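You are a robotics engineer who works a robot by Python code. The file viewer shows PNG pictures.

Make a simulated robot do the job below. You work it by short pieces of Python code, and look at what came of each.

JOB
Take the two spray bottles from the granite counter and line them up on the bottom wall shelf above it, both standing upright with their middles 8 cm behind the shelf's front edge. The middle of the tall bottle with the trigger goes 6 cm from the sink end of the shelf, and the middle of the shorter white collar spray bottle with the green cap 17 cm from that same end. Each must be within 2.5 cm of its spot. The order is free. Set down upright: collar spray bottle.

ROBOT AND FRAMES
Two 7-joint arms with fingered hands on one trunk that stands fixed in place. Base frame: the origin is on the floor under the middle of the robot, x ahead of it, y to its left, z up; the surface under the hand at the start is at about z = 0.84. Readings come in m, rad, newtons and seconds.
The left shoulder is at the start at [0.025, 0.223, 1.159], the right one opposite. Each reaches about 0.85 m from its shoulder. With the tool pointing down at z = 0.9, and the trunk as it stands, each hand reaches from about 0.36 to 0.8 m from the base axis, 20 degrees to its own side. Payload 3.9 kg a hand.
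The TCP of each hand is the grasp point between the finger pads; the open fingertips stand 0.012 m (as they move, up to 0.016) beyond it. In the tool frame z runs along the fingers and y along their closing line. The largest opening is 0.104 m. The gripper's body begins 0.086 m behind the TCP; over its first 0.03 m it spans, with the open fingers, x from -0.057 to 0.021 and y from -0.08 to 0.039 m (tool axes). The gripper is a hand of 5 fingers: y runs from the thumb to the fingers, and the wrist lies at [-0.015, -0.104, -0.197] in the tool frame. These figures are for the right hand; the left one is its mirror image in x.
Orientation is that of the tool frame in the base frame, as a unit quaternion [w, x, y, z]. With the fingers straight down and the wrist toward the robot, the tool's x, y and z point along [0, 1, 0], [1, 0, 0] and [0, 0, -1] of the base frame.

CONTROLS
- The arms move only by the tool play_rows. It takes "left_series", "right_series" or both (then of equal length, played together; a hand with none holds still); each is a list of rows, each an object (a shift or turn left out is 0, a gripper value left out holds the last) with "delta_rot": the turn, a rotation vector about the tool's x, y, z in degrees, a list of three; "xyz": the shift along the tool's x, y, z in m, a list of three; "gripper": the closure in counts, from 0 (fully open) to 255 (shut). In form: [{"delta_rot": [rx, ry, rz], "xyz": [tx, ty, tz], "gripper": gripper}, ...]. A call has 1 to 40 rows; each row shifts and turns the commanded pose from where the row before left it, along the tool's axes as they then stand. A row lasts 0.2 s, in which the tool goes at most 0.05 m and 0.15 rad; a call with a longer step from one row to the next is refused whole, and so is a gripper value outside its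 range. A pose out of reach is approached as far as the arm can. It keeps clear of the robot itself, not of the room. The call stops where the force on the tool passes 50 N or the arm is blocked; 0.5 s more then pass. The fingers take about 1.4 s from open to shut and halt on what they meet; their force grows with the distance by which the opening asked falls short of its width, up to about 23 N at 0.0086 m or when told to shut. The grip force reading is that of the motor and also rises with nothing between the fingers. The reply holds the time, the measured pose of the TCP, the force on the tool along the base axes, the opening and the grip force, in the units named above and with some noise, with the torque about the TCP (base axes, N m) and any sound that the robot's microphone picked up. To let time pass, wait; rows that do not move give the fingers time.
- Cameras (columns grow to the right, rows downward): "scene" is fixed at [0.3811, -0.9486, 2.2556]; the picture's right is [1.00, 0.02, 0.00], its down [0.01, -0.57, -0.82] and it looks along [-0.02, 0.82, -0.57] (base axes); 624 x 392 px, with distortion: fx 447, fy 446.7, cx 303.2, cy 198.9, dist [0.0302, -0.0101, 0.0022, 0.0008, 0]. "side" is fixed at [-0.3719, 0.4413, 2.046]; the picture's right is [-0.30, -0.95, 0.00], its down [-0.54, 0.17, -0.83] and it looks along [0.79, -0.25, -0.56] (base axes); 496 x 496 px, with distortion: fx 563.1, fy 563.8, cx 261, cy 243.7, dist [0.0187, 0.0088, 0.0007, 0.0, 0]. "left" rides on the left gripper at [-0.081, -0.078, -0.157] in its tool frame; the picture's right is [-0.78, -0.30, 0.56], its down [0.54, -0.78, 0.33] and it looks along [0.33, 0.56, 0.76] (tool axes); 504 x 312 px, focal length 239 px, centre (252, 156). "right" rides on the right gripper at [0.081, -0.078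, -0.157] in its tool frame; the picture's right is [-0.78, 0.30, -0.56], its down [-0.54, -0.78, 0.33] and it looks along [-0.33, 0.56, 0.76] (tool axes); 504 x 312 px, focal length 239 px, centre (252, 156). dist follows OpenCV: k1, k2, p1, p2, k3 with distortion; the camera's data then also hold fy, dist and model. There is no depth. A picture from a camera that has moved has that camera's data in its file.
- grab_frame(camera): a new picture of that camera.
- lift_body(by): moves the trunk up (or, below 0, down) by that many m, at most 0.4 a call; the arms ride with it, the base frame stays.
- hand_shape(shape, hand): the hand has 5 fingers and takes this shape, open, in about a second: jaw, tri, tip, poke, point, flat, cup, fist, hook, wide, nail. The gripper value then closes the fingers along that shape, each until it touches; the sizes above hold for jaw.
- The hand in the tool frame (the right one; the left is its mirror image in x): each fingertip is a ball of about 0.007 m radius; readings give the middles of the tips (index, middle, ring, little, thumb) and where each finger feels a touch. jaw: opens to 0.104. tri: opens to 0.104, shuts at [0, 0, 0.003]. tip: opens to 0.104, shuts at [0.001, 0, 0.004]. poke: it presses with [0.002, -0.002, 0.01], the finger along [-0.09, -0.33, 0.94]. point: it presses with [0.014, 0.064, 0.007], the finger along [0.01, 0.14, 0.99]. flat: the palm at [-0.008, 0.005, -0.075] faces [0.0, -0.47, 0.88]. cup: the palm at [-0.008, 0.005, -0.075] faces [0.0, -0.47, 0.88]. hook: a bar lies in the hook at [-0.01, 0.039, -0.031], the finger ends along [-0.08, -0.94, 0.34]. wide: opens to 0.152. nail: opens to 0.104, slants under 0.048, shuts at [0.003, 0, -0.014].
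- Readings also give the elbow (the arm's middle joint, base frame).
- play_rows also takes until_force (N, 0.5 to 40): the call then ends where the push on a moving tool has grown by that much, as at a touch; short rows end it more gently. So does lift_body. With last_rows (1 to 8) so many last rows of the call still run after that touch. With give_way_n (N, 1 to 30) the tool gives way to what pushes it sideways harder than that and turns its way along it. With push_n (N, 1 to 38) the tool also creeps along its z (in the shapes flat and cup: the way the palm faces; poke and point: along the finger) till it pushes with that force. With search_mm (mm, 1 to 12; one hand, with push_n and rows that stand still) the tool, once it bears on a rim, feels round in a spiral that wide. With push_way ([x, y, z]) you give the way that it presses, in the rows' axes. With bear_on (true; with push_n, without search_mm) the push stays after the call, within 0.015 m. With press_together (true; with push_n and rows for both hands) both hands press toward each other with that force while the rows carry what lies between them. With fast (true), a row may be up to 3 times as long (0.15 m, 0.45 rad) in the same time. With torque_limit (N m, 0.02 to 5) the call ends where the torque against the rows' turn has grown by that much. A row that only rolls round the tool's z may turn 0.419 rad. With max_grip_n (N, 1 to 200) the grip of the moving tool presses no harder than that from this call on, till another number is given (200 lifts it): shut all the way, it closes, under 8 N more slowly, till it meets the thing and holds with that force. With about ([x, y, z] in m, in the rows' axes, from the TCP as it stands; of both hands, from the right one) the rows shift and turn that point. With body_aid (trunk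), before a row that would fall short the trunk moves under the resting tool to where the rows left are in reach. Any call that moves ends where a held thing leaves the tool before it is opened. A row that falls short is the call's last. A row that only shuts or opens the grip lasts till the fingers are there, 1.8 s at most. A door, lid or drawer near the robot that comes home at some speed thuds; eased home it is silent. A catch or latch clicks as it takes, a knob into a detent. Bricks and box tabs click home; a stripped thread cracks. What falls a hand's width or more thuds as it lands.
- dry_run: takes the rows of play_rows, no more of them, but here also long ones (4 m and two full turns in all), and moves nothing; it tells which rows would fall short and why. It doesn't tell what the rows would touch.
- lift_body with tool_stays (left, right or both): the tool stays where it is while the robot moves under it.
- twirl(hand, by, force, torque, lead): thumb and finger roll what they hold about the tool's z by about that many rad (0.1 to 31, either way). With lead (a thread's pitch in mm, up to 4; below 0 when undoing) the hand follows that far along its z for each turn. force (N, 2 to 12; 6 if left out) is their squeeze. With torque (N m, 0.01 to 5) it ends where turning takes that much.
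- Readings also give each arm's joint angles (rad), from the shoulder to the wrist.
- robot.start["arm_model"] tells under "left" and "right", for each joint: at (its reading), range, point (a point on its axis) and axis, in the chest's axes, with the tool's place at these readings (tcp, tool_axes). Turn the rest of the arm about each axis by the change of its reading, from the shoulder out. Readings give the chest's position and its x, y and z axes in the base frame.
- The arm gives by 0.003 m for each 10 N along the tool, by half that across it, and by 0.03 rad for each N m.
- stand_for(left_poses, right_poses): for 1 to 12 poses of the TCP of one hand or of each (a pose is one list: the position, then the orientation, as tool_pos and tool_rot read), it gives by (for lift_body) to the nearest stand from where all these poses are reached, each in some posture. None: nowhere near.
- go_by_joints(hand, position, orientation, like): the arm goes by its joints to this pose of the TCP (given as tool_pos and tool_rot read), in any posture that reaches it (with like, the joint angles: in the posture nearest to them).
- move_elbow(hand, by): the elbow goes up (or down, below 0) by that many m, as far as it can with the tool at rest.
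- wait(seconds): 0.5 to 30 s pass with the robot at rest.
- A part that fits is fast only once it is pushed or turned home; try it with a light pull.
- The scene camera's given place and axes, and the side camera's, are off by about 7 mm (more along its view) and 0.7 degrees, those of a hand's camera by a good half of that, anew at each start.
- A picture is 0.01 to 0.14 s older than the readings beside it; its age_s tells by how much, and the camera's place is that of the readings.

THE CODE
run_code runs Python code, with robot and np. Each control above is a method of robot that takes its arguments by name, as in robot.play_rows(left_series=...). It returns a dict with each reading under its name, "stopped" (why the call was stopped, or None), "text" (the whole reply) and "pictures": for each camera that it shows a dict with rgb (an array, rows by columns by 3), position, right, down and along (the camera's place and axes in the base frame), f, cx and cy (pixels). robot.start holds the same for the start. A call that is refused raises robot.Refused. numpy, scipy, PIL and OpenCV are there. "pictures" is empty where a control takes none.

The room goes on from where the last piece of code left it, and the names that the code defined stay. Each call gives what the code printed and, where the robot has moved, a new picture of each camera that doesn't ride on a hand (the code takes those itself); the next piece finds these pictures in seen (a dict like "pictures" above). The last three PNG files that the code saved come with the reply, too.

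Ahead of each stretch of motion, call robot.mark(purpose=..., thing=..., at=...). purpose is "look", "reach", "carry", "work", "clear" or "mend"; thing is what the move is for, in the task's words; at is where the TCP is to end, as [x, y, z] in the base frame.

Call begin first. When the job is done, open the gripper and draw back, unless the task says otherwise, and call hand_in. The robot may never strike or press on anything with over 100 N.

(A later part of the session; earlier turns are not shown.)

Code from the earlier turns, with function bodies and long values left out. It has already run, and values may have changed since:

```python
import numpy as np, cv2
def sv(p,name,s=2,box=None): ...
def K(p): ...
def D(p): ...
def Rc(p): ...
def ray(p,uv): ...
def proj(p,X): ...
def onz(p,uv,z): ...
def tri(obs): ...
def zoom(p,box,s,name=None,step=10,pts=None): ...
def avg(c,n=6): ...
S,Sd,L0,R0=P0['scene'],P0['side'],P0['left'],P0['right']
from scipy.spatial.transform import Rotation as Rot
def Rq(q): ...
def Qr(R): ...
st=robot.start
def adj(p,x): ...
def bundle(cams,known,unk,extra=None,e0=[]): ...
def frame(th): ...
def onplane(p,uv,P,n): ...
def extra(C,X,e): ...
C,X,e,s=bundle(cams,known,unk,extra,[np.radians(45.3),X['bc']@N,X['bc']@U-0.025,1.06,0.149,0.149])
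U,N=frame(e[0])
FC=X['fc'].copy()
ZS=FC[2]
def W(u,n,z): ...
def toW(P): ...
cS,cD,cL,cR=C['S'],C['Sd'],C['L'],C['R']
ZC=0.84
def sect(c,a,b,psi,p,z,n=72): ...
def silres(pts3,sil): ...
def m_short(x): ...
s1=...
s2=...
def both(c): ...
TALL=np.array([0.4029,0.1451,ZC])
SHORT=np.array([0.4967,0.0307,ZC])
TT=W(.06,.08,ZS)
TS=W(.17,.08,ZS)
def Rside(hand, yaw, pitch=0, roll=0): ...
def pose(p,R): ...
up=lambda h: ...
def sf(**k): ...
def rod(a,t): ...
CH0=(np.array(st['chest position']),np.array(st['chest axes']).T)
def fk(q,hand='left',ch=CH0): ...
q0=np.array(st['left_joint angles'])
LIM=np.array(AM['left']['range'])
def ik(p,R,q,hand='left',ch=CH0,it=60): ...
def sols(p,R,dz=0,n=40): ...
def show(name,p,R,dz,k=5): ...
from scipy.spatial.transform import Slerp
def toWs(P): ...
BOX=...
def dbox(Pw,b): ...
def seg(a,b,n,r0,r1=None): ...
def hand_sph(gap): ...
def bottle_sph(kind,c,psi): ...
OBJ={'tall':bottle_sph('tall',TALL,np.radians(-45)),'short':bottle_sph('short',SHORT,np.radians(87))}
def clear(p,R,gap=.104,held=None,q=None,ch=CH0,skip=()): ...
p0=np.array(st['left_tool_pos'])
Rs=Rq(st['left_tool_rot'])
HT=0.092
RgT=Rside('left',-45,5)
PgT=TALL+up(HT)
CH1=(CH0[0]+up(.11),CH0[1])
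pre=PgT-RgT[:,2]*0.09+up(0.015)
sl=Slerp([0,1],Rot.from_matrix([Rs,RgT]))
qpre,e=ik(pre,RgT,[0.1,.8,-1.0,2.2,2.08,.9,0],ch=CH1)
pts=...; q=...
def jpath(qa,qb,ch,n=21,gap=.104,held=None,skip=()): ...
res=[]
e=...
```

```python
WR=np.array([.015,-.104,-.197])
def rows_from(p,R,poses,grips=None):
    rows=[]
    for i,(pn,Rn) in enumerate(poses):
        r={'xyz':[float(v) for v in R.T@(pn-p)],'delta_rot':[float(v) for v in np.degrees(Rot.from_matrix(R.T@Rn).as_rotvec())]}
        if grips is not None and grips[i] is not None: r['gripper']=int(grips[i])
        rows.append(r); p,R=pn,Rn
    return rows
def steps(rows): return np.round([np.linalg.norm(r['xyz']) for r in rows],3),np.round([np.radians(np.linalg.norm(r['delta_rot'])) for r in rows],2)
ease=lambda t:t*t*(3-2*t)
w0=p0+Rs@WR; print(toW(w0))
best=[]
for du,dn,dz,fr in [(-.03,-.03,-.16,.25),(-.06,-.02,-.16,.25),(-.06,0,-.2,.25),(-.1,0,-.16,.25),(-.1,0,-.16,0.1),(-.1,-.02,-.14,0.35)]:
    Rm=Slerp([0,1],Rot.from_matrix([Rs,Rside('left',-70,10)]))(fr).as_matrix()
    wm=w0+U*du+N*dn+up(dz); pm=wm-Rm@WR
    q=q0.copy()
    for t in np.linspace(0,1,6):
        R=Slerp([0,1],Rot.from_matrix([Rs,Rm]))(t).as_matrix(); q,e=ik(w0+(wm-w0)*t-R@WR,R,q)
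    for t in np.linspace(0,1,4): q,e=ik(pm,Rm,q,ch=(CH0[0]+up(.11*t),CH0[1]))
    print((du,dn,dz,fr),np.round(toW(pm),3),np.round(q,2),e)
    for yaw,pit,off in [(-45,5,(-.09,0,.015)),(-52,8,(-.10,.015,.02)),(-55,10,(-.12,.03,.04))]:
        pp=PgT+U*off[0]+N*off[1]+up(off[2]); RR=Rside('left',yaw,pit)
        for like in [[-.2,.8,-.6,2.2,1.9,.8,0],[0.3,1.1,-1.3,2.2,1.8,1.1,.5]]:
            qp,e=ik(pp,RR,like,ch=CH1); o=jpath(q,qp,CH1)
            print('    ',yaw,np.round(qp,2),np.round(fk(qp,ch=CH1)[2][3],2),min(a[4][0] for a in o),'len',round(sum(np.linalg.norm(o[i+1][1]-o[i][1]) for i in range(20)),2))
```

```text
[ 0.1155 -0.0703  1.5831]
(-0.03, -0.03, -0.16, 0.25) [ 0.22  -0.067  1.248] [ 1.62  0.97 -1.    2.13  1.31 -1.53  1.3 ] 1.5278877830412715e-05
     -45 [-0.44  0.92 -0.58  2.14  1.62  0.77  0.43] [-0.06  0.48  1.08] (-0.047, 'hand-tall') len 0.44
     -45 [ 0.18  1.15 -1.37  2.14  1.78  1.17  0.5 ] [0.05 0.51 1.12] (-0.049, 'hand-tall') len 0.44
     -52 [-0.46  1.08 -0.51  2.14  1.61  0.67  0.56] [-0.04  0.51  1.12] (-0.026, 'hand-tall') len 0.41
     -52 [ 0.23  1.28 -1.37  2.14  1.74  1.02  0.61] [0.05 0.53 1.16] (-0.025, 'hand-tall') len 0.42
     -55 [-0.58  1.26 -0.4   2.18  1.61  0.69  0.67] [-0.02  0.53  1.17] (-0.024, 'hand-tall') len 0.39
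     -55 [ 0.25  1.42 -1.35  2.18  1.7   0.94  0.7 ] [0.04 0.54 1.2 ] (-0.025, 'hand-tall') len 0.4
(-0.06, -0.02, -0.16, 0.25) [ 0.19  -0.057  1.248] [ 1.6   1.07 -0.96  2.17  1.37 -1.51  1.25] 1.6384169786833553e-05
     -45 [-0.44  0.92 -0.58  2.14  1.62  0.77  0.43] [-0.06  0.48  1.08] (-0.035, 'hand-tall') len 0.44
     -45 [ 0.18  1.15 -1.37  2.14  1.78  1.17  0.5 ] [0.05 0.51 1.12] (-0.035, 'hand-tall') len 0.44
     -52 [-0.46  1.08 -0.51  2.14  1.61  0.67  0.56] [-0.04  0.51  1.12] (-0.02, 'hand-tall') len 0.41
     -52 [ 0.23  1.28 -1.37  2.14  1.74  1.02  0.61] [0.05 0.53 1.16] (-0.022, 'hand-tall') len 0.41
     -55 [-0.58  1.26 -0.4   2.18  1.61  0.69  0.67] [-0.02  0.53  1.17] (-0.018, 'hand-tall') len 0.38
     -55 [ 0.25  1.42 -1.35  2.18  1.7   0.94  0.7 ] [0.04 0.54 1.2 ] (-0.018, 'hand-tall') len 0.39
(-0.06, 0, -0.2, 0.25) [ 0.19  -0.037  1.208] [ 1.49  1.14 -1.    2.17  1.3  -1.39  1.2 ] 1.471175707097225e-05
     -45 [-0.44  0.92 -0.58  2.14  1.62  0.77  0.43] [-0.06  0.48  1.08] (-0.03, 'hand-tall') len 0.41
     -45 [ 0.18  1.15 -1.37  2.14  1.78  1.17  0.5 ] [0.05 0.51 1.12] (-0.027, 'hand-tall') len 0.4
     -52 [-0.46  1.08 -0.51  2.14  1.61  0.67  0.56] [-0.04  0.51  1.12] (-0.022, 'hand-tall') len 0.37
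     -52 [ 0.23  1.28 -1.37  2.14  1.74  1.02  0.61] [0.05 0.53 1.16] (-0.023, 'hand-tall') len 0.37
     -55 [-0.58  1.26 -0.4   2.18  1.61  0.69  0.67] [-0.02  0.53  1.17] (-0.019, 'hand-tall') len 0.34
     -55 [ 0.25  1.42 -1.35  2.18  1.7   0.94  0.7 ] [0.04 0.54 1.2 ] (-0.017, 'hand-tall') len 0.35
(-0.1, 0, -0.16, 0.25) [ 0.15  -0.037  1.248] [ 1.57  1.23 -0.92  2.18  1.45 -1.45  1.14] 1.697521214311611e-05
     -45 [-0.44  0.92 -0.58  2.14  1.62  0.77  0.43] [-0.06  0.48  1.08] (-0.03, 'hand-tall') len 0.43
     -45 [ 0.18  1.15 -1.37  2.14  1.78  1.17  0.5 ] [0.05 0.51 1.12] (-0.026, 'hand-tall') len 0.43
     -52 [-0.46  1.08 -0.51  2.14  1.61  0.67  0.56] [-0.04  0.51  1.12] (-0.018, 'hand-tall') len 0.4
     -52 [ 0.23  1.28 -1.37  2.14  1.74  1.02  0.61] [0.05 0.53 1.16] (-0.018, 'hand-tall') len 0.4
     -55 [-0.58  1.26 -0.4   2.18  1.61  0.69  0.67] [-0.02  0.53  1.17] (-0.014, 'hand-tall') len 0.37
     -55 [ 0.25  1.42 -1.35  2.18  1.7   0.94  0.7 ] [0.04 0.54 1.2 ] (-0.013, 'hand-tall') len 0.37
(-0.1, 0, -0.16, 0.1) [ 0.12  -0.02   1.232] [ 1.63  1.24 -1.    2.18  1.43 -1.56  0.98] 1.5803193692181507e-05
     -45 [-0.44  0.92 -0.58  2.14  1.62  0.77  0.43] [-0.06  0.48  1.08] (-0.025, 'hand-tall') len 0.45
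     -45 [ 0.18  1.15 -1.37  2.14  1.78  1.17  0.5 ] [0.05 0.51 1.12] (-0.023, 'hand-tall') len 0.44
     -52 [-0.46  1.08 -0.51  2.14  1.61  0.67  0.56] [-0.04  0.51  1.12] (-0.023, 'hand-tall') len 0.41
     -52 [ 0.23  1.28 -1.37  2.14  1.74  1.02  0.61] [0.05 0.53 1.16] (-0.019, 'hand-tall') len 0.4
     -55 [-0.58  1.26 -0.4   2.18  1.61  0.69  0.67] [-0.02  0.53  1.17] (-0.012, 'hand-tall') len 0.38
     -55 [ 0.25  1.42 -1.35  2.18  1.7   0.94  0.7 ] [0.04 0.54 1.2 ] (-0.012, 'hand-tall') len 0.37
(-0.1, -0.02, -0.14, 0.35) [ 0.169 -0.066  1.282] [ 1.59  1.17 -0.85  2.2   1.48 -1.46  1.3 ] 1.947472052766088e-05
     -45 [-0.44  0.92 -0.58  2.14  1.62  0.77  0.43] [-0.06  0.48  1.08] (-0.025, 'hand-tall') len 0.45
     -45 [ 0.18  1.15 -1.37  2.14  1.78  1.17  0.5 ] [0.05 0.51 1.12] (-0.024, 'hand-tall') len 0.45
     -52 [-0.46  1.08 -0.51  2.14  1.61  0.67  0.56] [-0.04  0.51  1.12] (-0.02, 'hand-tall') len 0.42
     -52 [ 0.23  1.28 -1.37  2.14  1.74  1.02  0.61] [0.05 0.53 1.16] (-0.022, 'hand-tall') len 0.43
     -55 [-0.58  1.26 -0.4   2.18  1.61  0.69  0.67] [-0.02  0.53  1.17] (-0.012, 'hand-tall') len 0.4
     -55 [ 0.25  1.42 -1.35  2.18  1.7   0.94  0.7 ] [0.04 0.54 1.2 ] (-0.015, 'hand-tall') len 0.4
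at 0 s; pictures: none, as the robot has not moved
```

```python
res=[]
for du,dn,dz,fr in [(-.1,0,-.16,.25),(-.12,0.0,-.18,.25),(-.15,0.0,-.2,.25)]:
    Rm=Slerp([0,1],Rot.from_matrix([Rs,Rside('left',-70,10)]))(fr).as_matrix()
    wm=w0+U*du+N*dn+up(dz); pm=wm-Rm@WR
    q=q0.copy()
    for t in np.linspace(0,1,6):
        R=Slerp([0,1],Rot.from_matrix([Rs,Rm]))(t).as_matrix(); q,e=ik(w0+(wm-w0)*t-R@WR,R,q)
    for t in np.linspace(0,1,4): q,e=ik(pm,Rm,q,ch=(CH0[0]+up(.11*t),CH0[1]))
    for yaw,pit in [(-50,10),(-60,15),(-50,25)]:
      for (u,n,z) in [(.05,-.06,1.0),(.06,-.03,1.02),(.04,-.03,1.05),(.07,0,1.05),(.03,-.06,1.05)]:
        pp=W(u,n,z); RR=Rside('left',yaw,pit)
        qp,e=ik(pp,RR,[0.3,1.4,-1.2,2.2,1.8,.9,.6],ch=CH1); o=jpath(q,qp,CH1)
        res.append((min(a[4][0] for a in o),(du,dn,dz),yaw,pit,(u,n,z),np.round(qp,2),round(e,4),round(sum(np.linalg.norm(o[i+1][1]-o[i][1]) for i in range(20)),2)))
res.sort(key=lambda a:-a[0][0])
for r in res[:30]: print(r)
```

```text
((0.038, 'hand-tall'), (-0.15, 0.0, -0.2), -60, 15, (0.03, -0.06, 1.05), array([ 0.22,  1.85, -1.28,  2.32,  1.56,  0.85,  1.01]), np.float64(0.0), np.float64(0.24))
((0.036, 'hand-tall'), (-0.15, 0.0, -0.2), -60, 15, (0.04, -0.03, 1.05), array([ 0.27,  1.82, -1.23,  2.24,  1.56,  0.76,  1.08]), np.float64(0.0), np.float64(0.23))
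((0.03, 'hand-tall'), (-0.15, 0.0, -0.2), -50, 10, (0.03, -0.06, 1.05), array([ 0.15,  1.76, -1.29,  2.37,  1.73,  1.06,  0.84]), np.float64(0.0), np.float64(0.27))
((0.03, 'hand-tall'), (-0.15, 0.0, -0.2), -60, 15, (0.07, 0, 1.05), array([ 0.36,  1.73, -1.16,  2.17,  1.62,  0.61,  1.07]), np.float64(0.0), np.float64(0.22))
((0.03, 'hand-tall'), (-0.15, 0.0, -0.2), -50, 25, (0.04, -0.03, 1.05), array([ 0.29,  1.87, -1.2 ,  2.43,  2.1 ,  0.76,  0.57]), np.float64(0.0), np.float64(0.26))
((0.028, 'hand-tall'), (-0.15, 0.0, -0.2), -50, 25, (0.07, 0, 1.05), array([ 0.36,  1.77, -1.11,  2.35,  2.29,  0.64,  0.42]), np.float64(0.0), np.float64(0.27))
((0.026, 'hand-tall'), (-0.1, 0, -0.16), -50, 25, (0.04, -0.03, 1.05), array([ 0.29,  1.87, -1.2 ,  2.43,  2.1 ,  0.76,  0.57]), np.float64(0.0), np.float64(0.31))
((0.026, 'hand-tall'), (-0.12, 0.0, -0.18), -50, 25, (0.04, -0.03, 1.05), array([ 0.29,  1.87, -1.2 ,  2.43,  2.1 ,  0.76,  0.57]), np.float64(0.0), np.float64(0.29))
((0.025, 'hand-tall'), (-0.15, 0.0, -0.2), -50, 10, (0.04, -0.03, 1.05), array([ 0.21,  1.75, -1.25,  2.31,  1.77,  0.96,  0.89]), np.float64(0.0), np.float64(0.26))
((0.024, 'hand-tall'), (-0.15, 0.0, -0.2), -50, 25, (0.06, -0.03, 1.02), array([ 0.29,  1.72, -1.19,  2.37,  2.17,  0.76,  0.43]), np.float64(0.0), np.float64(0.29))
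((0.023, 'hand-tall'), (-0.12, 0.0, -0.18), -50, 10, (0.03, -0.06, 1.05), array([ 0.15,  1.76, -1.29,  2.37,  1.73,  1.06,  0.84]), np.float64(0.0), np.float64(0.31))
((0.022, 'hand-tall'), (-0.15, 0.0, -0.2), -60, 15, (0.06, -0.03, 1.02), array([ 0.28,  1.69, -1.22,  2.18,  1.61,  0.72,  0.98]), np.float64(0.0), np.float64(0.25))
((0.021, 'hand-tall'), (-0.12, 0.0, -0.18), -50, 25, (0.07, 0, 1.05), array([ 0.36,  1.77, -1.11,  2.35,  2.29,  0.64,  0.42]), np.float64(0.0), np.float64(0.29))
((0.02, 'hand-tall'), (-0.12, 0.0, -0.18), -60, 15, (0.03, -0.06, 1.05), array([ 0.22,  1.85, -1.28,  2.32,  1.56,  0.85,  1.01]), np.float64(0.0), np.float64(0.28))
((0.02, 'hand-tall'), (-0.15, 0.0, -0.2), -60, 15, (0.05, -0.06, 1.0), array([ 0.21,  1.65, -1.27,  2.21,  1.59,  0.82,  0.9 ]), np.float64(0.0), np.float64(0.28))
((0.019, 'hand-tall'), (-0.12, 0.0, -0.18), -60, 15, (0.04, -0.03, 1.05), array([ 0.27,  1.82, -1.23,  2.24,  1.56,  0.76,  1.08]), np.float64(0.0), np.float64(0.26))
((0.018, 'hand-tall'), (-0.1, 0, -0.16), -50, 25, (0.06, -0.03, 1.02), array([ 0.29,  1.72, -1.19,  2.37,  2.17,  0.76,  0.43]), np.float64(0.0), np.float64(0.34))
((0.018, 'hand-tall'), (-0.12, 0.0, -0.18), -50, 25, (0.06, -0.03, 1.02), array([ 0.29,  1.72, -1.19,  2.37,  2.17,  0.76,  0.43]), np.float64(0.0), np.float64(0.32))
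((0.017, 'hand-tall'), (-0.1, 0, -0.16), -50, 25, (0.07, 0, 1.05), array([ 0.36,  1.77, -1.11,  2.35,  2.29,  0.64,  0.42]), np.float64(0.0), np.float64(0.31))
((0.017, 'hand-tall'), (-0.12, 0.0, -0.18), -60, 15, (0.07, 0, 1.05), array([ 0.36,  1.73, -1.16,  2.17,  1.62,  0.61,  1.07]), np.float64(0.0), np.float64(0.25))
((0.016, 'hand-tall'), (-0.15, 0.0, -0.2), -50, 10, (0.05, -0.06, 1.0), array([ 0.16,  1.56, -1.29,  2.25,  1.74,  1.03,  0.76]), np.float64(0.0), np.float64(0.31))
((0.015, 'hand-tall'), (-0.1, 0, -0.16), -50, 10, (0.03, -0.06, 1.05), array([ 0.15,  1.76, -1.29,  2.37,  1.73,  1.06,  0.84]), np.float64(0.0), np.float64(0.33))
((0.013, 'hand-tall'), (-0.12, 0.0, -0.18), -50, 10, (0.04, -0.03, 1.05), array([ 0.21,  1.75, -1.25,  2.31,  1.77,  0.96,  0.89]), np.float64(0.0), np.float64(0.29))
((0.012, 'hand-tall'), (-0.1, 0, -0.16), -60, 15, (0.07, 0, 1.05), array([ 0.36,  1.73, -1.16,  2.17,  1.62,  0.61,  1.07]), np.float64(0.0), np.float64(0.27))
((0.012, 'hand-tall'), (-0.15, 0.0, -0.2), -50, 10, (0.07, 0, 1.05), array([ 0.3 ,  1.67, -1.18,  2.24,  1.87,  0.82,  0.85]), np.float64(0.0), np.float64(0.26))
((0.011, 'hand-tall'), (-0.15, 0.0, -0.2), -50, 10, (0.06, -0.03, 1.02), array([ 0.22,  1.61, -1.24,  2.24,  1.8 ,  0.93,  0.81]), np.float64(0.0002), np.float64(0.29))
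((0.011, 'hand-tall'), (-0.15, 0.0, -0.2), -50, 25, (0.03, -0.06, 1.05), array([ 0.23,  1.9 , -1.26,  2.5 ,  2.03,  0.87,  0.56]), np.float64(0.0), np.float64(0.27))
((0.01, 'hand-tall'), (-0.1, 0, -0.16), -60, 15, (0.04, -0.03, 1.05), array([ 0.27,  1.82, -1.23,  2.24,  1.56,  0.76,  1.08]), np.float64(0.0), np.float64(0.29))
((0.008, 'hand-tall'), (-0.1, 0, -0.16), -60, 15, (0.03, -0.06, 1.05), array([ 0.22,  1.85, -1.28,  2.32,  1.56,  0.85,  1.01]), np.float64(0.0), np.float64(0.31))
((0.007, 'hand-tall'), (-0.1, 0, -0.16), -50, 25, (0.03, -0.06, 1.05), array([ 0.23,  1.9 , -1.26,  2.5 ,  2.03,  0.87,  0.56]), np.float64(0.0), np.float64(0.32))
at 0 s; pictures: none, as the robot has not moved
```

```python
Rm=Slerp([0,1],Rot.from_matrix([Rs,Rside('left',-70,10)]))(.25).as_matrix()
ts=np.array([.05,.16,.32,.5,.68,.84,.95,1.0])
poses=[];q=q0.copy()
for t in ts:
    R=Slerp([0,1],Rot.from_matrix([Rs,Rm]))(t).as_matrix()
    w=w0+U*(-.15*t)+N*(-.06*t*(1-t)+0.01*t*t)+up(-.19*t); p=w-R@WR; poses.append((p,R))
    q,e=ik(p,R,q); print(np.round(toW(p),3),np.round(q,2),clear(p,R,q=q)[:3])
rows1=rows_from(p0,Rs,poses); print(steps(rows1))
print(robot.dry_run(left_series=rows1)['text'])
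```

```text
[ 0.195 -0.012  1.377] [ 2.23  0.57 -1.07  1.24  1.38 -2.01  0.64] [(0.012, 'hand-shelf'), (0.019, 'arm-shelf'), (0.036, 'hand-bracket')]
[ 0.184 -0.02   1.358] [ 2.18  0.64 -1.03  1.39  1.43 -2.    0.74] [(0.025, 'arm-shelf'), (0.026, 'hand-shelf'), (0.058, 'hand-bracket')]
[ 0.168 -0.03   1.33 ] [ 2.11  0.75 -0.99  1.56  1.48 -1.98  0.85] [(0.034, 'arm-shelf'), (0.041, 'hand-shelf'), (0.09, 'hand-bracket')]
[ 0.15  -0.036  1.3  ] [ 2.03  0.86 -0.94  1.73  1.53 -1.93  0.95] [(0.047, 'arm-shelf'), (0.055, 'hand-shelf'), (0.125, 'hand-bracket')]
[ 0.132 -0.037  1.27 ] [ 1.94  0.99 -0.89  1.87  1.58 -1.85  1.01] [(0.066, 'arm-shelf'), (0.074, 'hand-shelf'), (0.126, 'arm-tap')]
[ 0.116 -0.034  1.244] [ 1.85  1.11 -0.86  1.97  1.61 -1.76  1.03] [(0.086, 'arm-shelf'), (0.094, 'hand-shelf'), (0.099, 'arm-tap')]
[ 0.105 -0.03   1.226] [ 1.78  1.21 -0.84  2.02  1.63 -1.68  1.02] [(0.088, 'arm-tap'), (0.103, 'arm-shelf'), (0.111, 'hand-shelf')]
[ 0.1   -0.027  1.218] [ 1.75  1.25 -0.83  2.04  1.64 -1.64  1.01] [(0.087, 'arm-tap'), (0.111, 'arm-shelf'), (0.119, 'hand-shelf')]
(array([0.011, 0.024, 0.033, 0.036, 0.035, 0.031, 0.021, 0.01 ]), array([0.02, 0.04, 0.06, 0.06, 0.06, 0.06, 0.04, 0.02]))
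every row is in reach
left fingertips at the last pose, as now bent (base frame): [[0.447, 0.278, 1.22], [0.447, 0.293, 1.214], [0.447, 0.311, 1.212], [0.442, 0.331, 1.224], [0.33, 0.274, 1.214]]
at 0 s; pictures: scene, side
```

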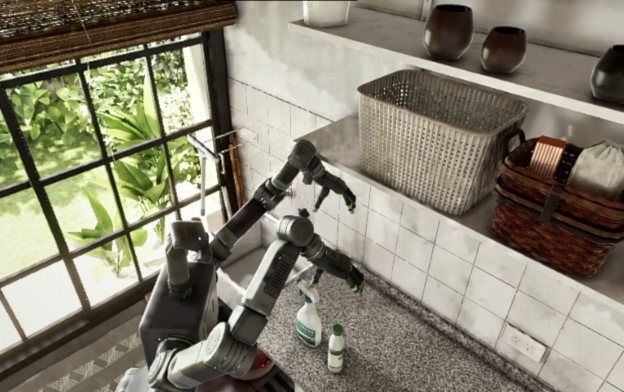

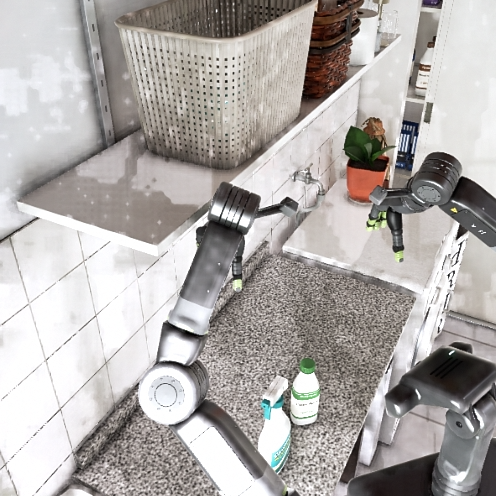

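```python
robot.mark(purpose='reach',thing='tall spray bottle with the trigger',at=[float(v) for v in PgT])
r=robot.play_rows(left_series=rows1); print(r['text'])
if r['stopped'] is None:
    r=robot.lift_body(by=0.11,tool_stays='left'); print(r['text'])
def state(r):
    global pc,Rcur,qc,CH,last
    last=r; pc=np.array(r['left_tool_pos']);Rcur=Rq(r['left_tool_rot']);qc=np.array(r['left_joint angles']);CH=(np.array(r['chest position']),np.array(r['chest axes']).T)
state(r); print(fk(qc,ch=CH)[0],pc)
```

```text
clock: 2.6
left_tool_pos: [0.3885, 0.2803, 1.2178]
left_tool_rot: [0.143, 0.669, 0.722, -0.1]
left_ft_force: [-0.4, 1.0, -0.4]
left_wrist_torque: [0.02, 0.02, -0.02]
left_finger_gap: 0.1035
left_gripper_force: 0.1
left_shape: jaw
left_fingertips: [[-0.0058, 0.0585, 0.0033], [0.0111, 0.0592, 0.0037], [0.0283, 0.0601, -0.0003], [0.0431, 0.0566, -0.0188], [0.0005, -0.0587, 0.0019]]
left_joint angles: [1.993, 1.299, -1.121, 2.049, 1.693, -1.555, 1.014]
left_elbow: [0.1169, 0.5327, 1.2081]
right_tool_pos: [0.4643, -0.1082, 1.3869]
right_tool_rot: [-0.001, 0.708, 0.706, -0.001]
right_ft_force: [-0.2, 0.5, 0.3]
right_wrist_torque: [0.0, 0.01, -0.01]
right_finger_gap: 0.1035
right_gripper_force: 0.1
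right_shape: jaw
right_fingertips: [[0.0064, 0.0577, 0.0031], [-0.0107, 0.059, 0.0036], [-0.029, 0.0588, 0.0005], [-0.0433, 0.0569, -0.0187], [-0.0004, -0.0593, 0.002]]
right_joint angles: [2.513, 0.374, -1.552, 1.155, -1.401, 1.763, -2.339]
right_elbow: [0.2225, -0.3244, 1.4026]
left joints allow a turn about the tool's z of: [2.443, -2.269]
trunk travel left (down, up): [-0.275, 0.116]
chest position: [-0.0151, 0.0007, 1.1607]
chest axes: [[0.9987, 0.0, -0.05], [0.0, 1.0, -0.0013], [0.05, 0.0013, 0.9987]]
clock: 4.9
left_tool_pos: [0.3896, 0.2814, 1.2169]
left_tool_rot: [0.143, 0.669, 0.722, -0.1]
left_ft_force: [0.0, 0.0, -0.3]
left_wrist_torque: [0.01, -0.02, -0.04]
left_finger_gap: 0.1035
left_gripper_force: 0.1
left_shape: jaw
left_fingertips: [[-0.0058, 0.0585, 0.0033], [0.0111, 0.0592, 0.0037], [0.0283, 0.0601, -0.0003], [0.0431, 0.0566, -0.0188], [0.0005, -0.0587, 0.0019]]
left_joint angles: [1.717, 1.452, -1.25, 2.229, 1.515, -1.251, 1.023]
left_elbow: [0.0651, 0.5452, 1.2846]
right_tool_pos: [0.4643, -0.1073, 1.4966]
right_tool_rot: [-0.001, 0.707, 0.707, -0.001]
right_ft_force: [0.3, 0.0, 0.8]
right_wrist_torque: [-0.04, 0.0, -0.02]
right_finger_gap: 0.1035
right_gripper_force: 0.0
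right_shape: jaw
right_fingertips: [[0.0064, 0.0577, 0.0031], [-0.0107, 0.059, 0.0036], [-0.029, 0.0588, 0.0005], [-0.0433, 0.0569, -0.0187], [-0.0004, -0.0593, 0.002]]
right_joint angles: [2.353, 0.337, -1.372, 1.094, -1.566, 1.847, -2.37]
right_elbow: [0.2302, -0.3099, 1.4939]
trunk travel left (down, up): [-0.385, 0.006]
chest position: [-0.0287, 0.002, 1.2684]
chest axes: [[1.0, 0.0, -0.0012], [0.0, 1.0, -0.0014], [0.0012, 0.0014, 1.0]]
[0.3881 0.2799 1.2179] [0.3896 0.2814 1.2169]
at 5 s; pictures: scene, side
```

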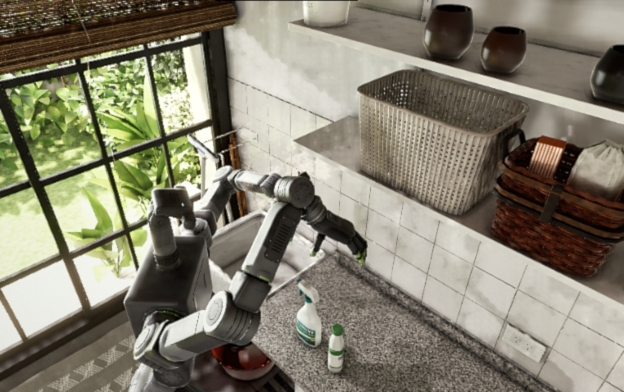

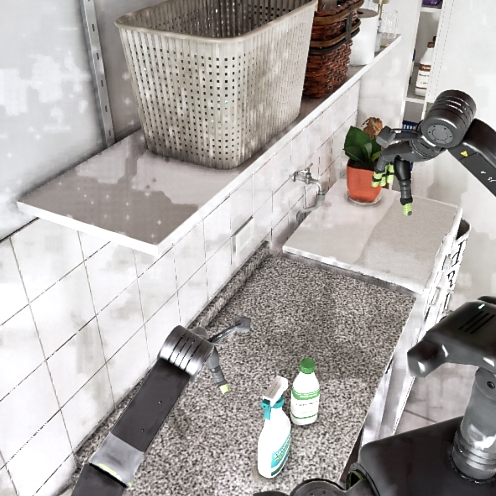

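```python
xL=s.x[12:18].copy(); xR=s.x[18:24].copy(); xS=s.x[0:6].copy(); xD=s.x[6:12].copy()
XC={'left':xL,'right':xR,'scene':xS,'side':xD}
def pic(c,n=4): return adj(avg(c,n),XC[c])
L1=pic('left'); D1=pic('side')
mt=lambda: np.vstack([m_short(s1.x)[::3],m_short(s2.x)[::3],X['noz'],X['cap']])
zoom(L1,(0,0,504,312),3,'a.png',step=50,pts=proj(L1,mt())); zoom(D1,(240,340,340,490),7,'b.png',pts=proj(D1,mt()))
res=[]
for yaw,pit in [(-50,10),(-55,12),(-60,15),(-65,15)]:
  for (u,n,z) in [(.05,-.06,1.0),(.06,-.03,1.02),(.04,-.03,1.05),(.03,-.06,1.05),(.04,-.02,1.1),(.02,-.05,1.0)]:
    pp=W(u,n,z); RR=Rside('left',yaw,pit)
    for like in [[0.3,1.4,-1.2,2.2,1.8,.9,.6],[0.8,1.4,-1.7,2.2,1.8,.9,.6]]:
        qp,e=ik(pp,RR,like,ch=CH); o=jpath(qc,qp,CH)
        res.append((min(a[4][0] for a in o),yaw,pit,(u,n,z),np.round(qp,2),round(float(e),4),round(float(sum(np.linalg.norm(o[i+1][1]-o[i][1]) for i in range(20))),2)))
res.sort(key=lambda a:-a[0][0])
for r in res[:20]: print(r)
```

```text
((0.072, 'hand-tall'), -65, 15, (0.04, -0.02, 1.1), array([ 0.9 ,  1.87, -1.57,  2.22,  1.21,  0.42,  1.49]), 0.0001, 0.18)
((0.068, 'hand-tall'), -65, 15, (0.04, -0.02, 1.1), array([ 0.35,  1.91, -1.15,  2.22,  1.38,  0.6 ,  1.38]), 0.0, 0.18)
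((0.062, 'hand-tall'), -60, 15, (0.04, -0.02, 1.1), array([ 0.92,  1.89, -1.61,  2.28,  1.52,  0.42,  1.18]), 0.0, 0.18)
((0.059, 'hand-tall'), -60, 15, (0.04, -0.02, 1.1), array([ 0.35,  1.92, -1.17,  2.28,  1.6 ,  0.63,  1.18]), 0.0, 0.18)
((0.054, 'hand-tall'), -65, 15, (0.04, -0.03, 1.05), array([ 0.85,  1.77, -1.69,  2.16,  1.3 ,  0.54,  1.3 ]), 0.0001, 0.23)
((0.053, 'hand-tall'), -55, 12, (0.04, -0.02, 1.1), array([ 0.89,  1.87, -1.64,  2.33,  1.73,  0.55,  1.  ]), 0.0001, 0.2)
((0.051, 'hand-tall'), -55, 12, (0.04, -0.02, 1.1), array([ 0.32,  1.9 , -1.19,  2.33,  1.75,  0.73,  1.05]), 0.0001, 0.2)
((0.05, 'hand-tall'), -65, 15, (0.04, -0.03, 1.05), array([ 0.29,  1.79, -1.21,  2.16,  1.4 ,  0.66,  1.25]), 0.0001, 0.23)
((0.05, 'hand-tall'), -65, 15, (0.03, -0.06, 1.05), array([ 0.81,  1.81, -1.72,  2.25,  1.34,  0.59,  1.2 ]), 0.0001, 0.24)
((0.049, 'hand-tall'), -50, 10, (0.04, -0.02, 1.1), array([ 0.85,  1.85, -1.66,  2.37,  1.88,  0.67,  0.85]), 0.0, 0.22)
((0.047, 'hand-tall'), -50, 10, (0.04, -0.02, 1.1), array([ 0.29,  1.87, -1.2 ,  2.37,  1.87,  0.84,  0.93]), 0.0, 0.22)
((0.047, 'hand-tall'), -65, 15, (0.03, -0.06, 1.05), array([ 0.24,  1.83, -1.25,  2.25,  1.43,  0.74,  1.16]), 0.0001, 0.24)
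((0.046, 'hand-tall'), -65, 15, (0.02, -0.05, 1.0), array([ 0.74,  1.69, -1.78,  2.09,  1.29,  0.72,  1.21]), 0.0001, 0.3)
((0.045, 'hand-tall'), -60, 15, (0.03, -0.06, 1.05), array([ 0.79,  1.81, -1.74,  2.3 ,  1.54,  0.65,  1.  ]), 0.0, 0.24)
((0.044, 'hand-tall'), -60, 15, (0.04, -0.03, 1.05), array([ 0.84,  1.77, -1.7 ,  2.22,  1.54,  0.57,  1.07]), 0.0001, 0.23)
((0.043, 'hand-tall'), -65, 15, (0.02, -0.05, 1.0), array([ 0.2 ,  1.7 , -1.28,  2.09,  1.35,  0.79,  1.18]), 0.0, 0.3)
((0.042, 'hand-tall'), -60, 15, (0.04, -0.03, 1.05), array([ 0.27,  1.79, -1.22,  2.22,  1.59,  0.7 ,  1.07]), 0.0, 0.23)
((0.042, 'hand-tall'), -60, 15, (0.03, -0.06, 1.05), array([ 0.22,  1.82, -1.27,  2.3 ,  1.6 ,  0.79,  1.  ]), 0.0, 0.24)
((0.038, 'hand-tall'), -55, 12, (0.03, -0.06, 1.05), array([ 0.74,  1.78, -1.76,  2.33,  1.66,  0.78,  0.9 ]), 0.0, 0.26)
((0.038, 'hand-tall'), -65, 15, (0.06, -0.03, 1.02), array([ 0.84,  1.65, -1.71,  2.11,  1.4 ,  0.57,  1.17]), 0.0, 0.25)
at 5 s; pictures: a.png, b.png
```

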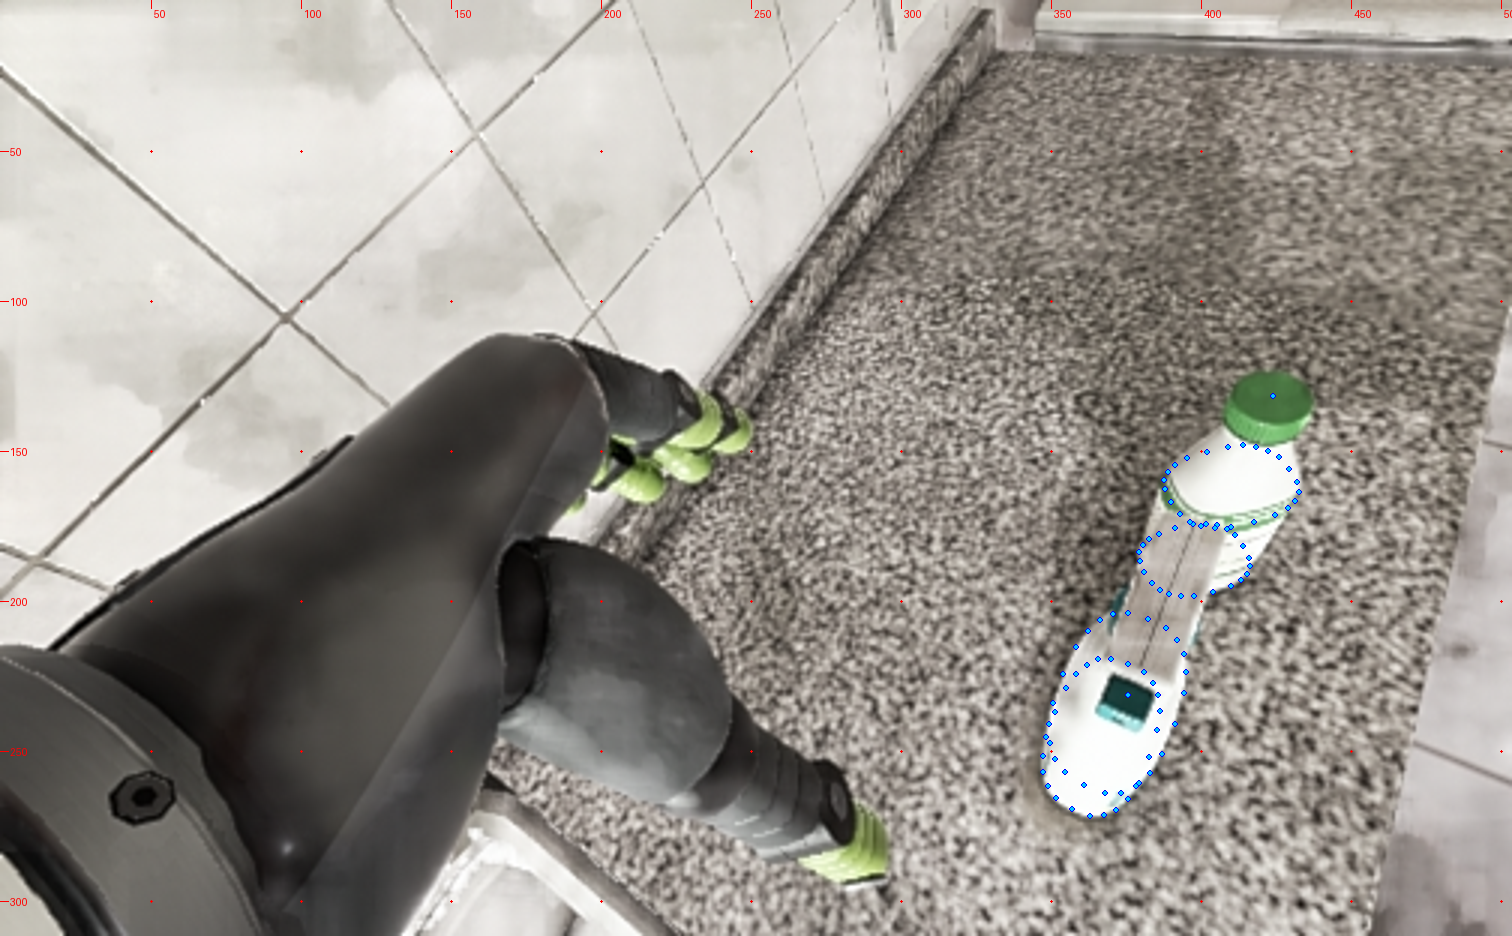

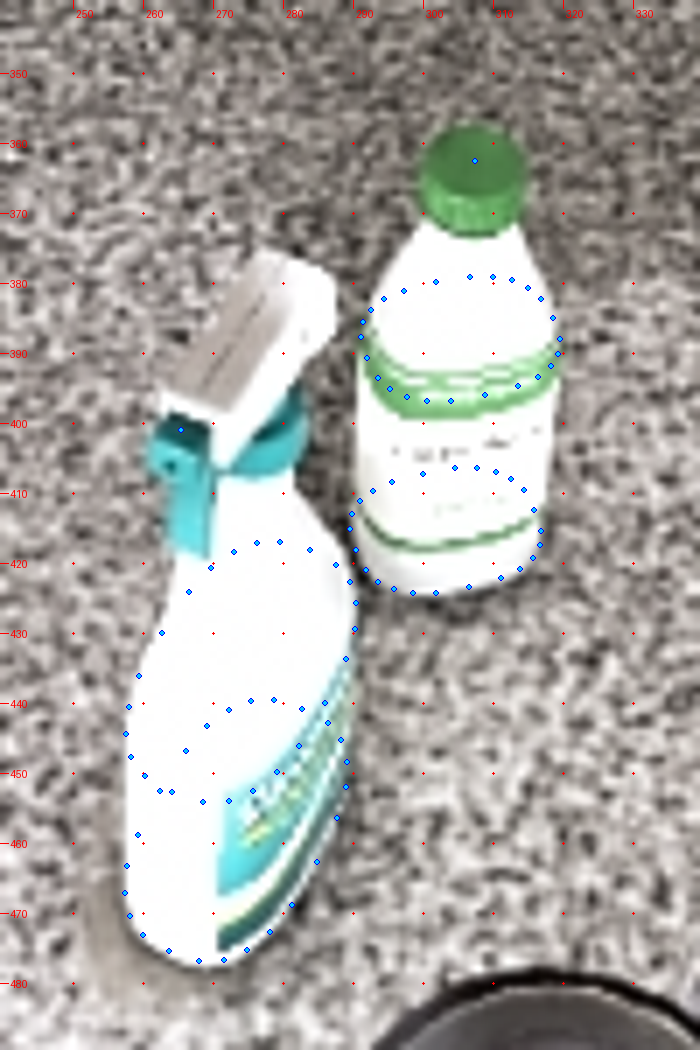

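```python
pA=W(.04,-.025,1.07); RA=Rside('left',-60,14)
qA,e=ik(pA,RA,[0.3,1.8,-1.2,2.22,1.59,.7,1.07],ch=CH); print(qA,e,min(a[4][0] for a in jpath(qc,qA,CH)))
r=robot.go_by_joints(hand='left',position=[float(v) for v in pA],orientation=[float(v) for v in Qr(RA)],like=[float(v) for v in qA]); state(r)
def brief(r): print('\n'.join(l for l in r['text'].split('\n') if not l.startswith('right') and 'shape' not in l and 'axes' not in l)); print('stopped',r['stopped'])
brief(r)
L2=pic('left'); zoom(L2,(0,0,504,312),3,'a.png',step=50,pts=proj(L2,mt()))
```

```text
[ 0.297   1.8331 -1.2028  2.2397  1.5796  0.6887  1.1317] 5.098707100426235e-06 (0.047, 'hand-tall')
clock: 8.2
left_tool_pos: [0.3489, 0.3244, 1.0696]
left_tool_rot: [0.535, 0.395, 0.681, -0.306]
left_ft_force: [-0.2, 0.0, -0.5]
left_wrist_torque: [0.02, 0.01, 0.0]
left_finger_gap: 0.1037
left_gripper_force: 0.0
left_fingertips: [[-0.0058, 0.0585, 0.0033], [0.0111, 0.0592, 0.0037], [0.0283, 0.0601, -0.0003], [0.0431, 0.0566, -0.0188], [0.0005, -0.0587, 0.0019]]
left_joint angles: [0.325, 1.827, -1.229, 2.239, 1.574, 0.686, 1.126]
left_elbow: [-0.0032, 0.5434, 1.335]
trunk travel left (down, up): [-0.385, 0.006]
chest position: [-0.0309, 0.0025, 1.2689]
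stopped None
at 8 s; pictures: scene, side, a.png
```

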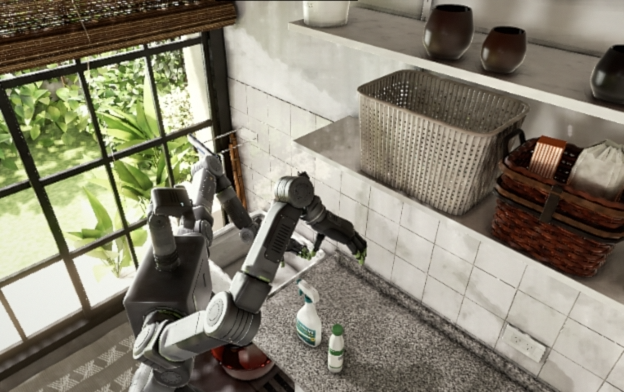

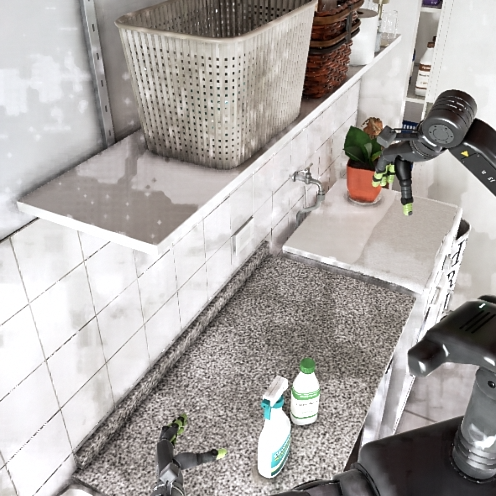

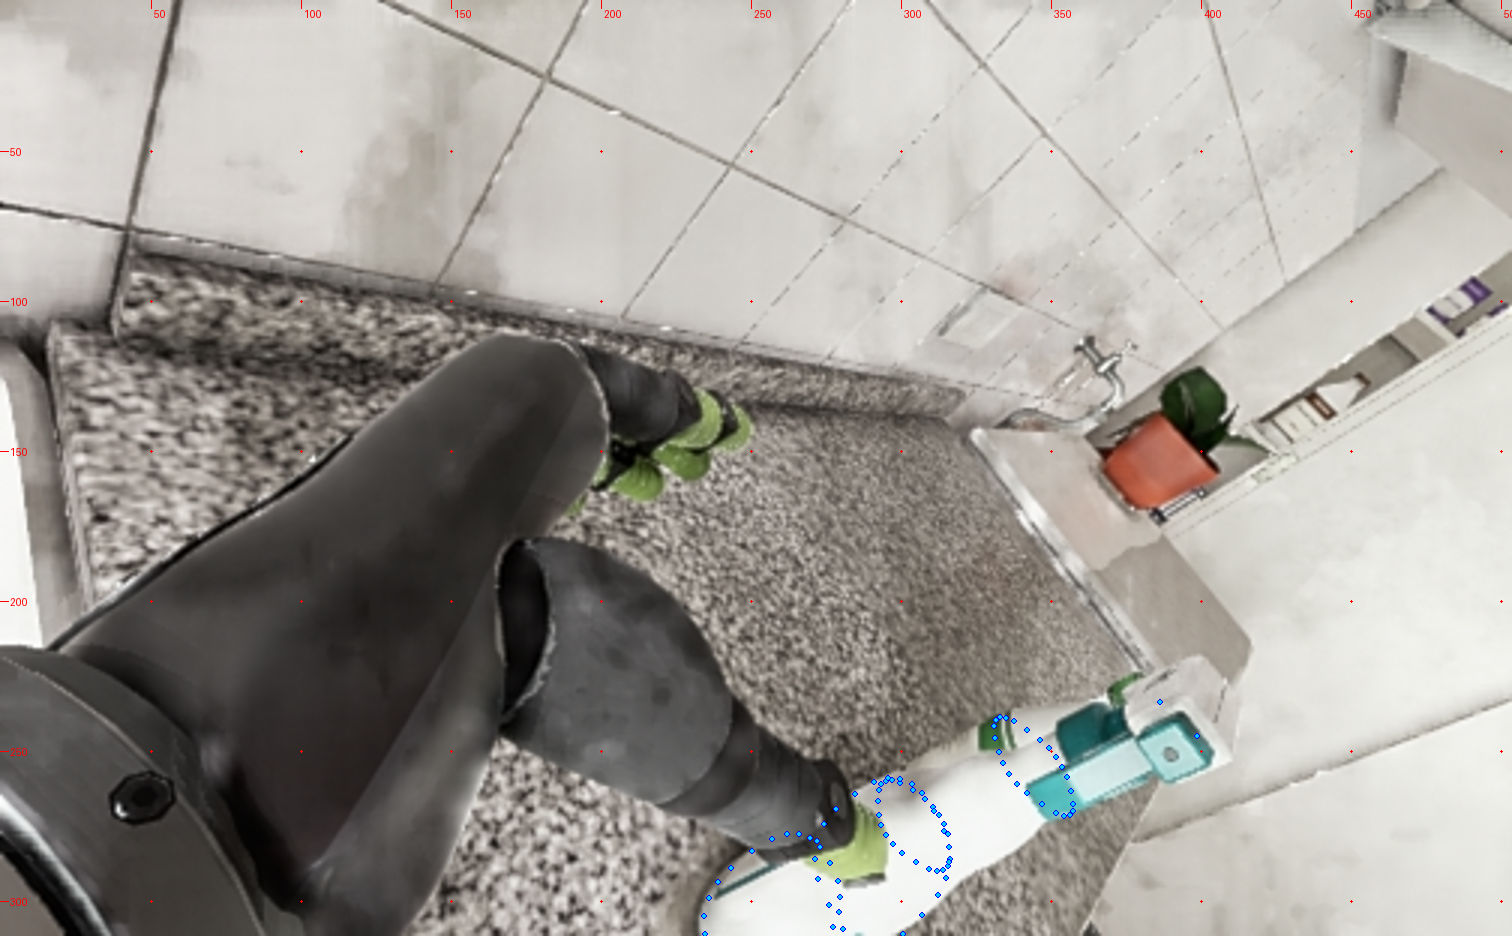

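```python
def bez(P,t):
    P=[np.array(a,float) for a in P]
    while len(P)>1: P=[a+(b-a)*t for a,b in zip(P[:-1],P[1:])]
    return P[0]
def sample(fn,vmax=.036,wmax=.11,acc=3,dec=4,M=400):
    # resample a pose path fn(t) into rows with eased speed
    T=np.linspace(0,1,M); Ps=[fn(t) for t in T]
    d=[max(np.linalg.norm(b[0]-a[0])/vmax,np.linalg.norm(Rot.from_matrix(a[1].T@b[1]).as_rotvec())/wmax) for a,b in zip(Ps[:-1],Ps[1:])]
    S_=np.r_[0,np.cumsum(d)]; n=2
    while True:
        v=np.minimum(1,np.minimum((np.arange(n)+1)/(acc+1),(n-np.arange(n))/(dec+1)))
        if v.sum()>=S_[-1]: break
        n+=1
    return [fn(float(np.interp(x,S_,T))) for x in np.cumsum(v)/v.sum()*S_[-1]]
def sim(poses,q,gap=.104,held=None,skip=(),pr=True):
    for p,R in poses:
        q,e=ik(p,R,q,ch=CH)
        if pr: print(np.round(toW(p),3),np.round(q,2),'%.3f'%e,np.round(fk(q,ch=CH)[2][3],2),clear(p,R,gap,held,q,CH,skip)[:2])
    return q
g=toW(PgT); a=toW(pc)
def appT(t):
    w=bez([a,[.06,-.085,.99],[.075,g[1],g[2]+.01],[.12,g[1],g[2]],g],t); k=ease(min(1,t/.65))
    return W(*w),Slerp([0,1],Rot.from_matrix([Rcur,RgT]))(k).as_matrix()
posesT=sample(appT,vmax=.032); qg=sim(posesT,qc)
rowsT=rows_from(pc,Rcur,posesT); print(steps(rowsT)); print(robot.dry_run(left_series=rowsT)['text'])
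def best(p,R,like):
    o=[]
    for d in np.linspace(-.5,.5,7):
        l=np.array(like)+np.array([0,d,-d,0,0,0,0]); q,e=ik(p,R,l,ch=CH)
        if e<1e-3: o.append((round(float(np.minimum(q-LIM[:,0],LIM[:,1]-q).min()),2),np.round(q,2).tolist()))
    return max(o) if o else None
for yaw in [15,25,35,45]:
    print(yaw,'tall',best(TT+up(HT),Rside('left',yaw,5),[1.9,-.06,0,1.4,1.9,1.77,-1.77]),'short',best(TS+up(.1),Rside('left',yaw,0),[1.84,-.13,-.16,1.2,1.9,1.7,-1.37]))
OB0=dict(OBJ)
for yt in [20,30,40,45]:
    OBJ={'tall':bottle_sph('tall',TT,np.radians(yt))}
    for ys in [20,30,40]:
        R=Rside('left',ys,0); cs=[clear(TS+up(.1)-R[:,2]*d,R,.072) for d in np.arange(0,.12,.02)]
        print(yt,ys,min([c for cc in cs for c in cc if c[1]=='hand-tall']),min([c for cc in cs for c in cc if 'basket' in c[1]]))
OBJ=OB0
```

```text
[ 0.04  -0.03   1.063] [ 0.32  1.8  -1.24  2.24  1.59  0.69  1.1 ] 0.000 [-0.    0.55  1.33] [(0.115, 'hand-tall'), (0.15, 'arm-tap')]
[ 0.044 -0.039  1.051] [ 0.31  1.76 -1.26  2.24  1.61  0.72  1.03] 0.000 [0.   0.55 1.31] [(0.113, 'hand-tall'), (0.154, 'arm-tap')]
[ 0.049 -0.052  1.033] [ 0.29  1.69 -1.29  2.24  1.66  0.77  0.92] 0.000 [0.01 0.55 1.29] [(0.106, 'hand-tall'), (0.144, 'hand-counter')]
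[ 0.057 -0.07   1.008] [ 0.25  1.58 -1.34  2.24  1.71  0.87  0.79] 0.000 [0.02 0.55 1.25] [(0.1, 'hand-tall'), (0.119, 'hand-counter')]
[ 0.069 -0.086  0.983] [ 0.22  1.44 -1.37  2.21  1.76  0.99  0.67] 0.000 [0.03 0.55 1.21] [(0.085, 'hand-tall'), (0.094, 'hand-counter')]
[ 0.086 -0.1    0.961] [ 0.19  1.28 -1.39  2.16  1.79  1.1   0.58] 0.000 [0.03 0.53 1.16] [(0.066, 'hand-tall'), (0.07, 'hand-counter')]
[ 0.111 -0.109  0.945] [ 0.2   1.14 -1.38  2.1   1.82  1.15  0.51] 0.000 [0.04 0.51 1.12] [(0.047, 'hand-tall'), (0.052, 'hand-counter')]
[ 0.141 -0.112  0.936] [ 0.23  1.05 -1.37  2.06  1.86  1.12  0.45] 0.000 [0.05 0.5  1.09] [(0.03, 'hand-tall'), (0.043, 'hand-counter')]
[ 0.166 -0.113  0.933] [ 0.26  0.98 -1.36  2.03  1.91  1.1   0.4 ] 0.000 [0.06 0.49 1.08] [(0.021, 'hand-tall'), (0.04, 'hand-counter')]
[ 0.185 -0.114  0.932] [ 0.29  0.93 -1.35  2.    1.94  1.09  0.36] 0.000 [0.07 0.48 1.07] [(0.017, 'hand-tall'), (0.039, 'hand-counter')]
[ 0.197 -0.114  0.932] [ 0.3   0.9  -1.35  1.98  1.96  1.08  0.34] 0.000 [0.08 0.47 1.06] [(0.014, 'hand-tall'), (0.039, 'hand-counter')]
[ 0.203 -0.114  0.932] [ 0.31  0.88 -1.34  1.97  1.97  1.08  0.32] 0.000 [0.08 0.47 1.06] [(0.01, 'hand-tall'), (0.039, 'hand-counter')]
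(array([0.008, 0.016, 0.024, 0.031, 0.031, 0.031, 0.031, 0.031, 0.025, 0.019, 0.013, 0.006]), array([0.  , 0.01, 0.02, 0.05, 0.08, 0.09, 0.05, 0.  , 0.  , 0.  , 0.  , 0.  ]))
every row is in reach
left fingertips at the last pose, as now bent (base frame): [[0.447, 0.182, 0.938], [0.447, 0.183, 0.921], [0.444, 0.188, 0.904], [0.427, 0.2, 0.891], [0.363, 0.101, 0.932]]
15 tall (0.32, [1.78, -0.08, 0.11, 1.6, 2.12, 1.69, -1.87]) short (0.33, [1.74, -0.07, -0.14, 1.37, 2.2, 1.68, -1.46])
25 tall (0.31, [1.76, -0.07, 0.01, 1.52, 1.98, 1.69, -1.75]) short (0.29, [1.77, -0.07, -0.22, 1.23, 2.07, 1.72, -1.35])
35 tall (0.29, [1.76, -0.05, -0.06, 1.41, 1.84, 1.71, -1.63]) short (0.26, [1.81, -0.14, -0.19, 1.05, 1.85, 1.71, -1.25])
45 tall (0.29, [1.77, -0.11, -0.02, 1.26, 1.61, 1.68, -1.52]) short (0.23, [1.88, -0.15, -0.22, 0.81, 1.74, 1.78, -1.11])
20 20 (0.004, 'hand-tall') (0.019, 'hand-basket_mid')
20 30 (0.011, 'hand-tall') (0.017, 'hand-basket_mid')
20 40 (0.017, 'hand-tall') (0.016, 'hand-basket_mid')
30 20 (0.0, 'hand-tall') (0.019, 'hand-basket_mid')
30 30 (0.011, 'hand-tall') (0.017, 'hand-basket_mid')
30 40 (0.017, 'hand-tall') (0.016, 'hand-basket_mid')
40 20 (-0.004, 'hand-tall') (0.019, 'hand-basket_mid')
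40 30 (0.007, 'hand-tall') (0.017, 'hand-basket_mid')
40 40 (0.014, 'hand-tall') (0.016, 'hand-basket_mid')
45 20 (-0.006, 'hand-tall') (0.019, 'hand-basket_mid')
45 30 (0.005, 'hand-tall') (0.017, 'hand-basket_mid')
45 40 (0.012, 'hand-tall') (0.016, 'hand-basket_mid')
at 8 s; pictures: scene, side
```

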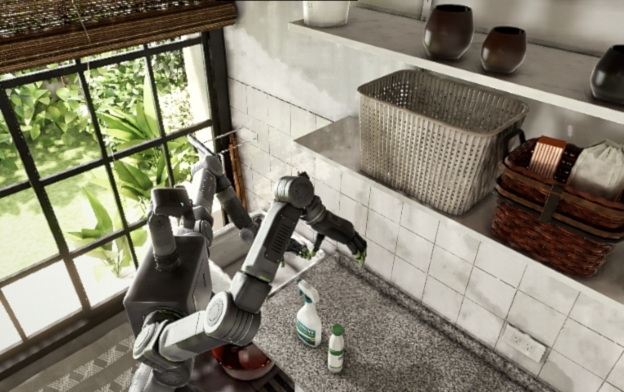

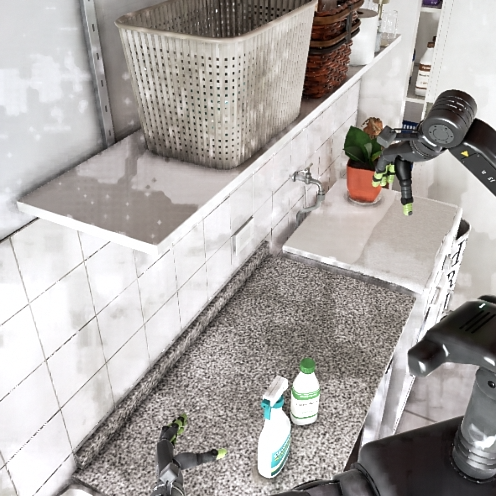

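```python
r=robot.play_rows(left_series=rowsT); state(r); brief(r)
L3=pic('left'); D3=pic('side')
zoom(L3,(0,0,504,312),3,'a.png',step=50,pts=proj(L3,mt())); zoom(D3,(200,360,340,496),7,'b.png')
```

```text
clock: 10.9
left_tool_pos: [0.4039, 0.1436, 0.9332]
left_tool_rot: [0.622, 0.282, 0.682, -0.262]
left_ft_force: [0.1, -1.4, 0.3]
left_wrist_torque: [-0.04, 0.01, 0.01]
left_finger_gap: 0.1037
left_gripper_force: 0.1
left_fingertips: [[-0.0058, 0.0585, 0.0033], [0.0111, 0.0592, 0.0037], [0.0283, 0.0601, -0.0003], [0.0431, 0.0566, -0.0188], [0.0005, -0.0587, 0.0019]]
left_joint angles: [0.284, 0.885, -1.307, 1.984, 1.972, 1.054, 0.314]
left_elbow: [0.0798, 0.4637, 1.0601]
left joints allow a turn about the tool's z of: [4.189, -0.873]
trunk travel left (down, up): [-0.385, 0.006]
chest position: [-0.0301, -0.0001, 1.2696]
stopped None
at 11 s; pictures: scene, side, a.png, b.png
```

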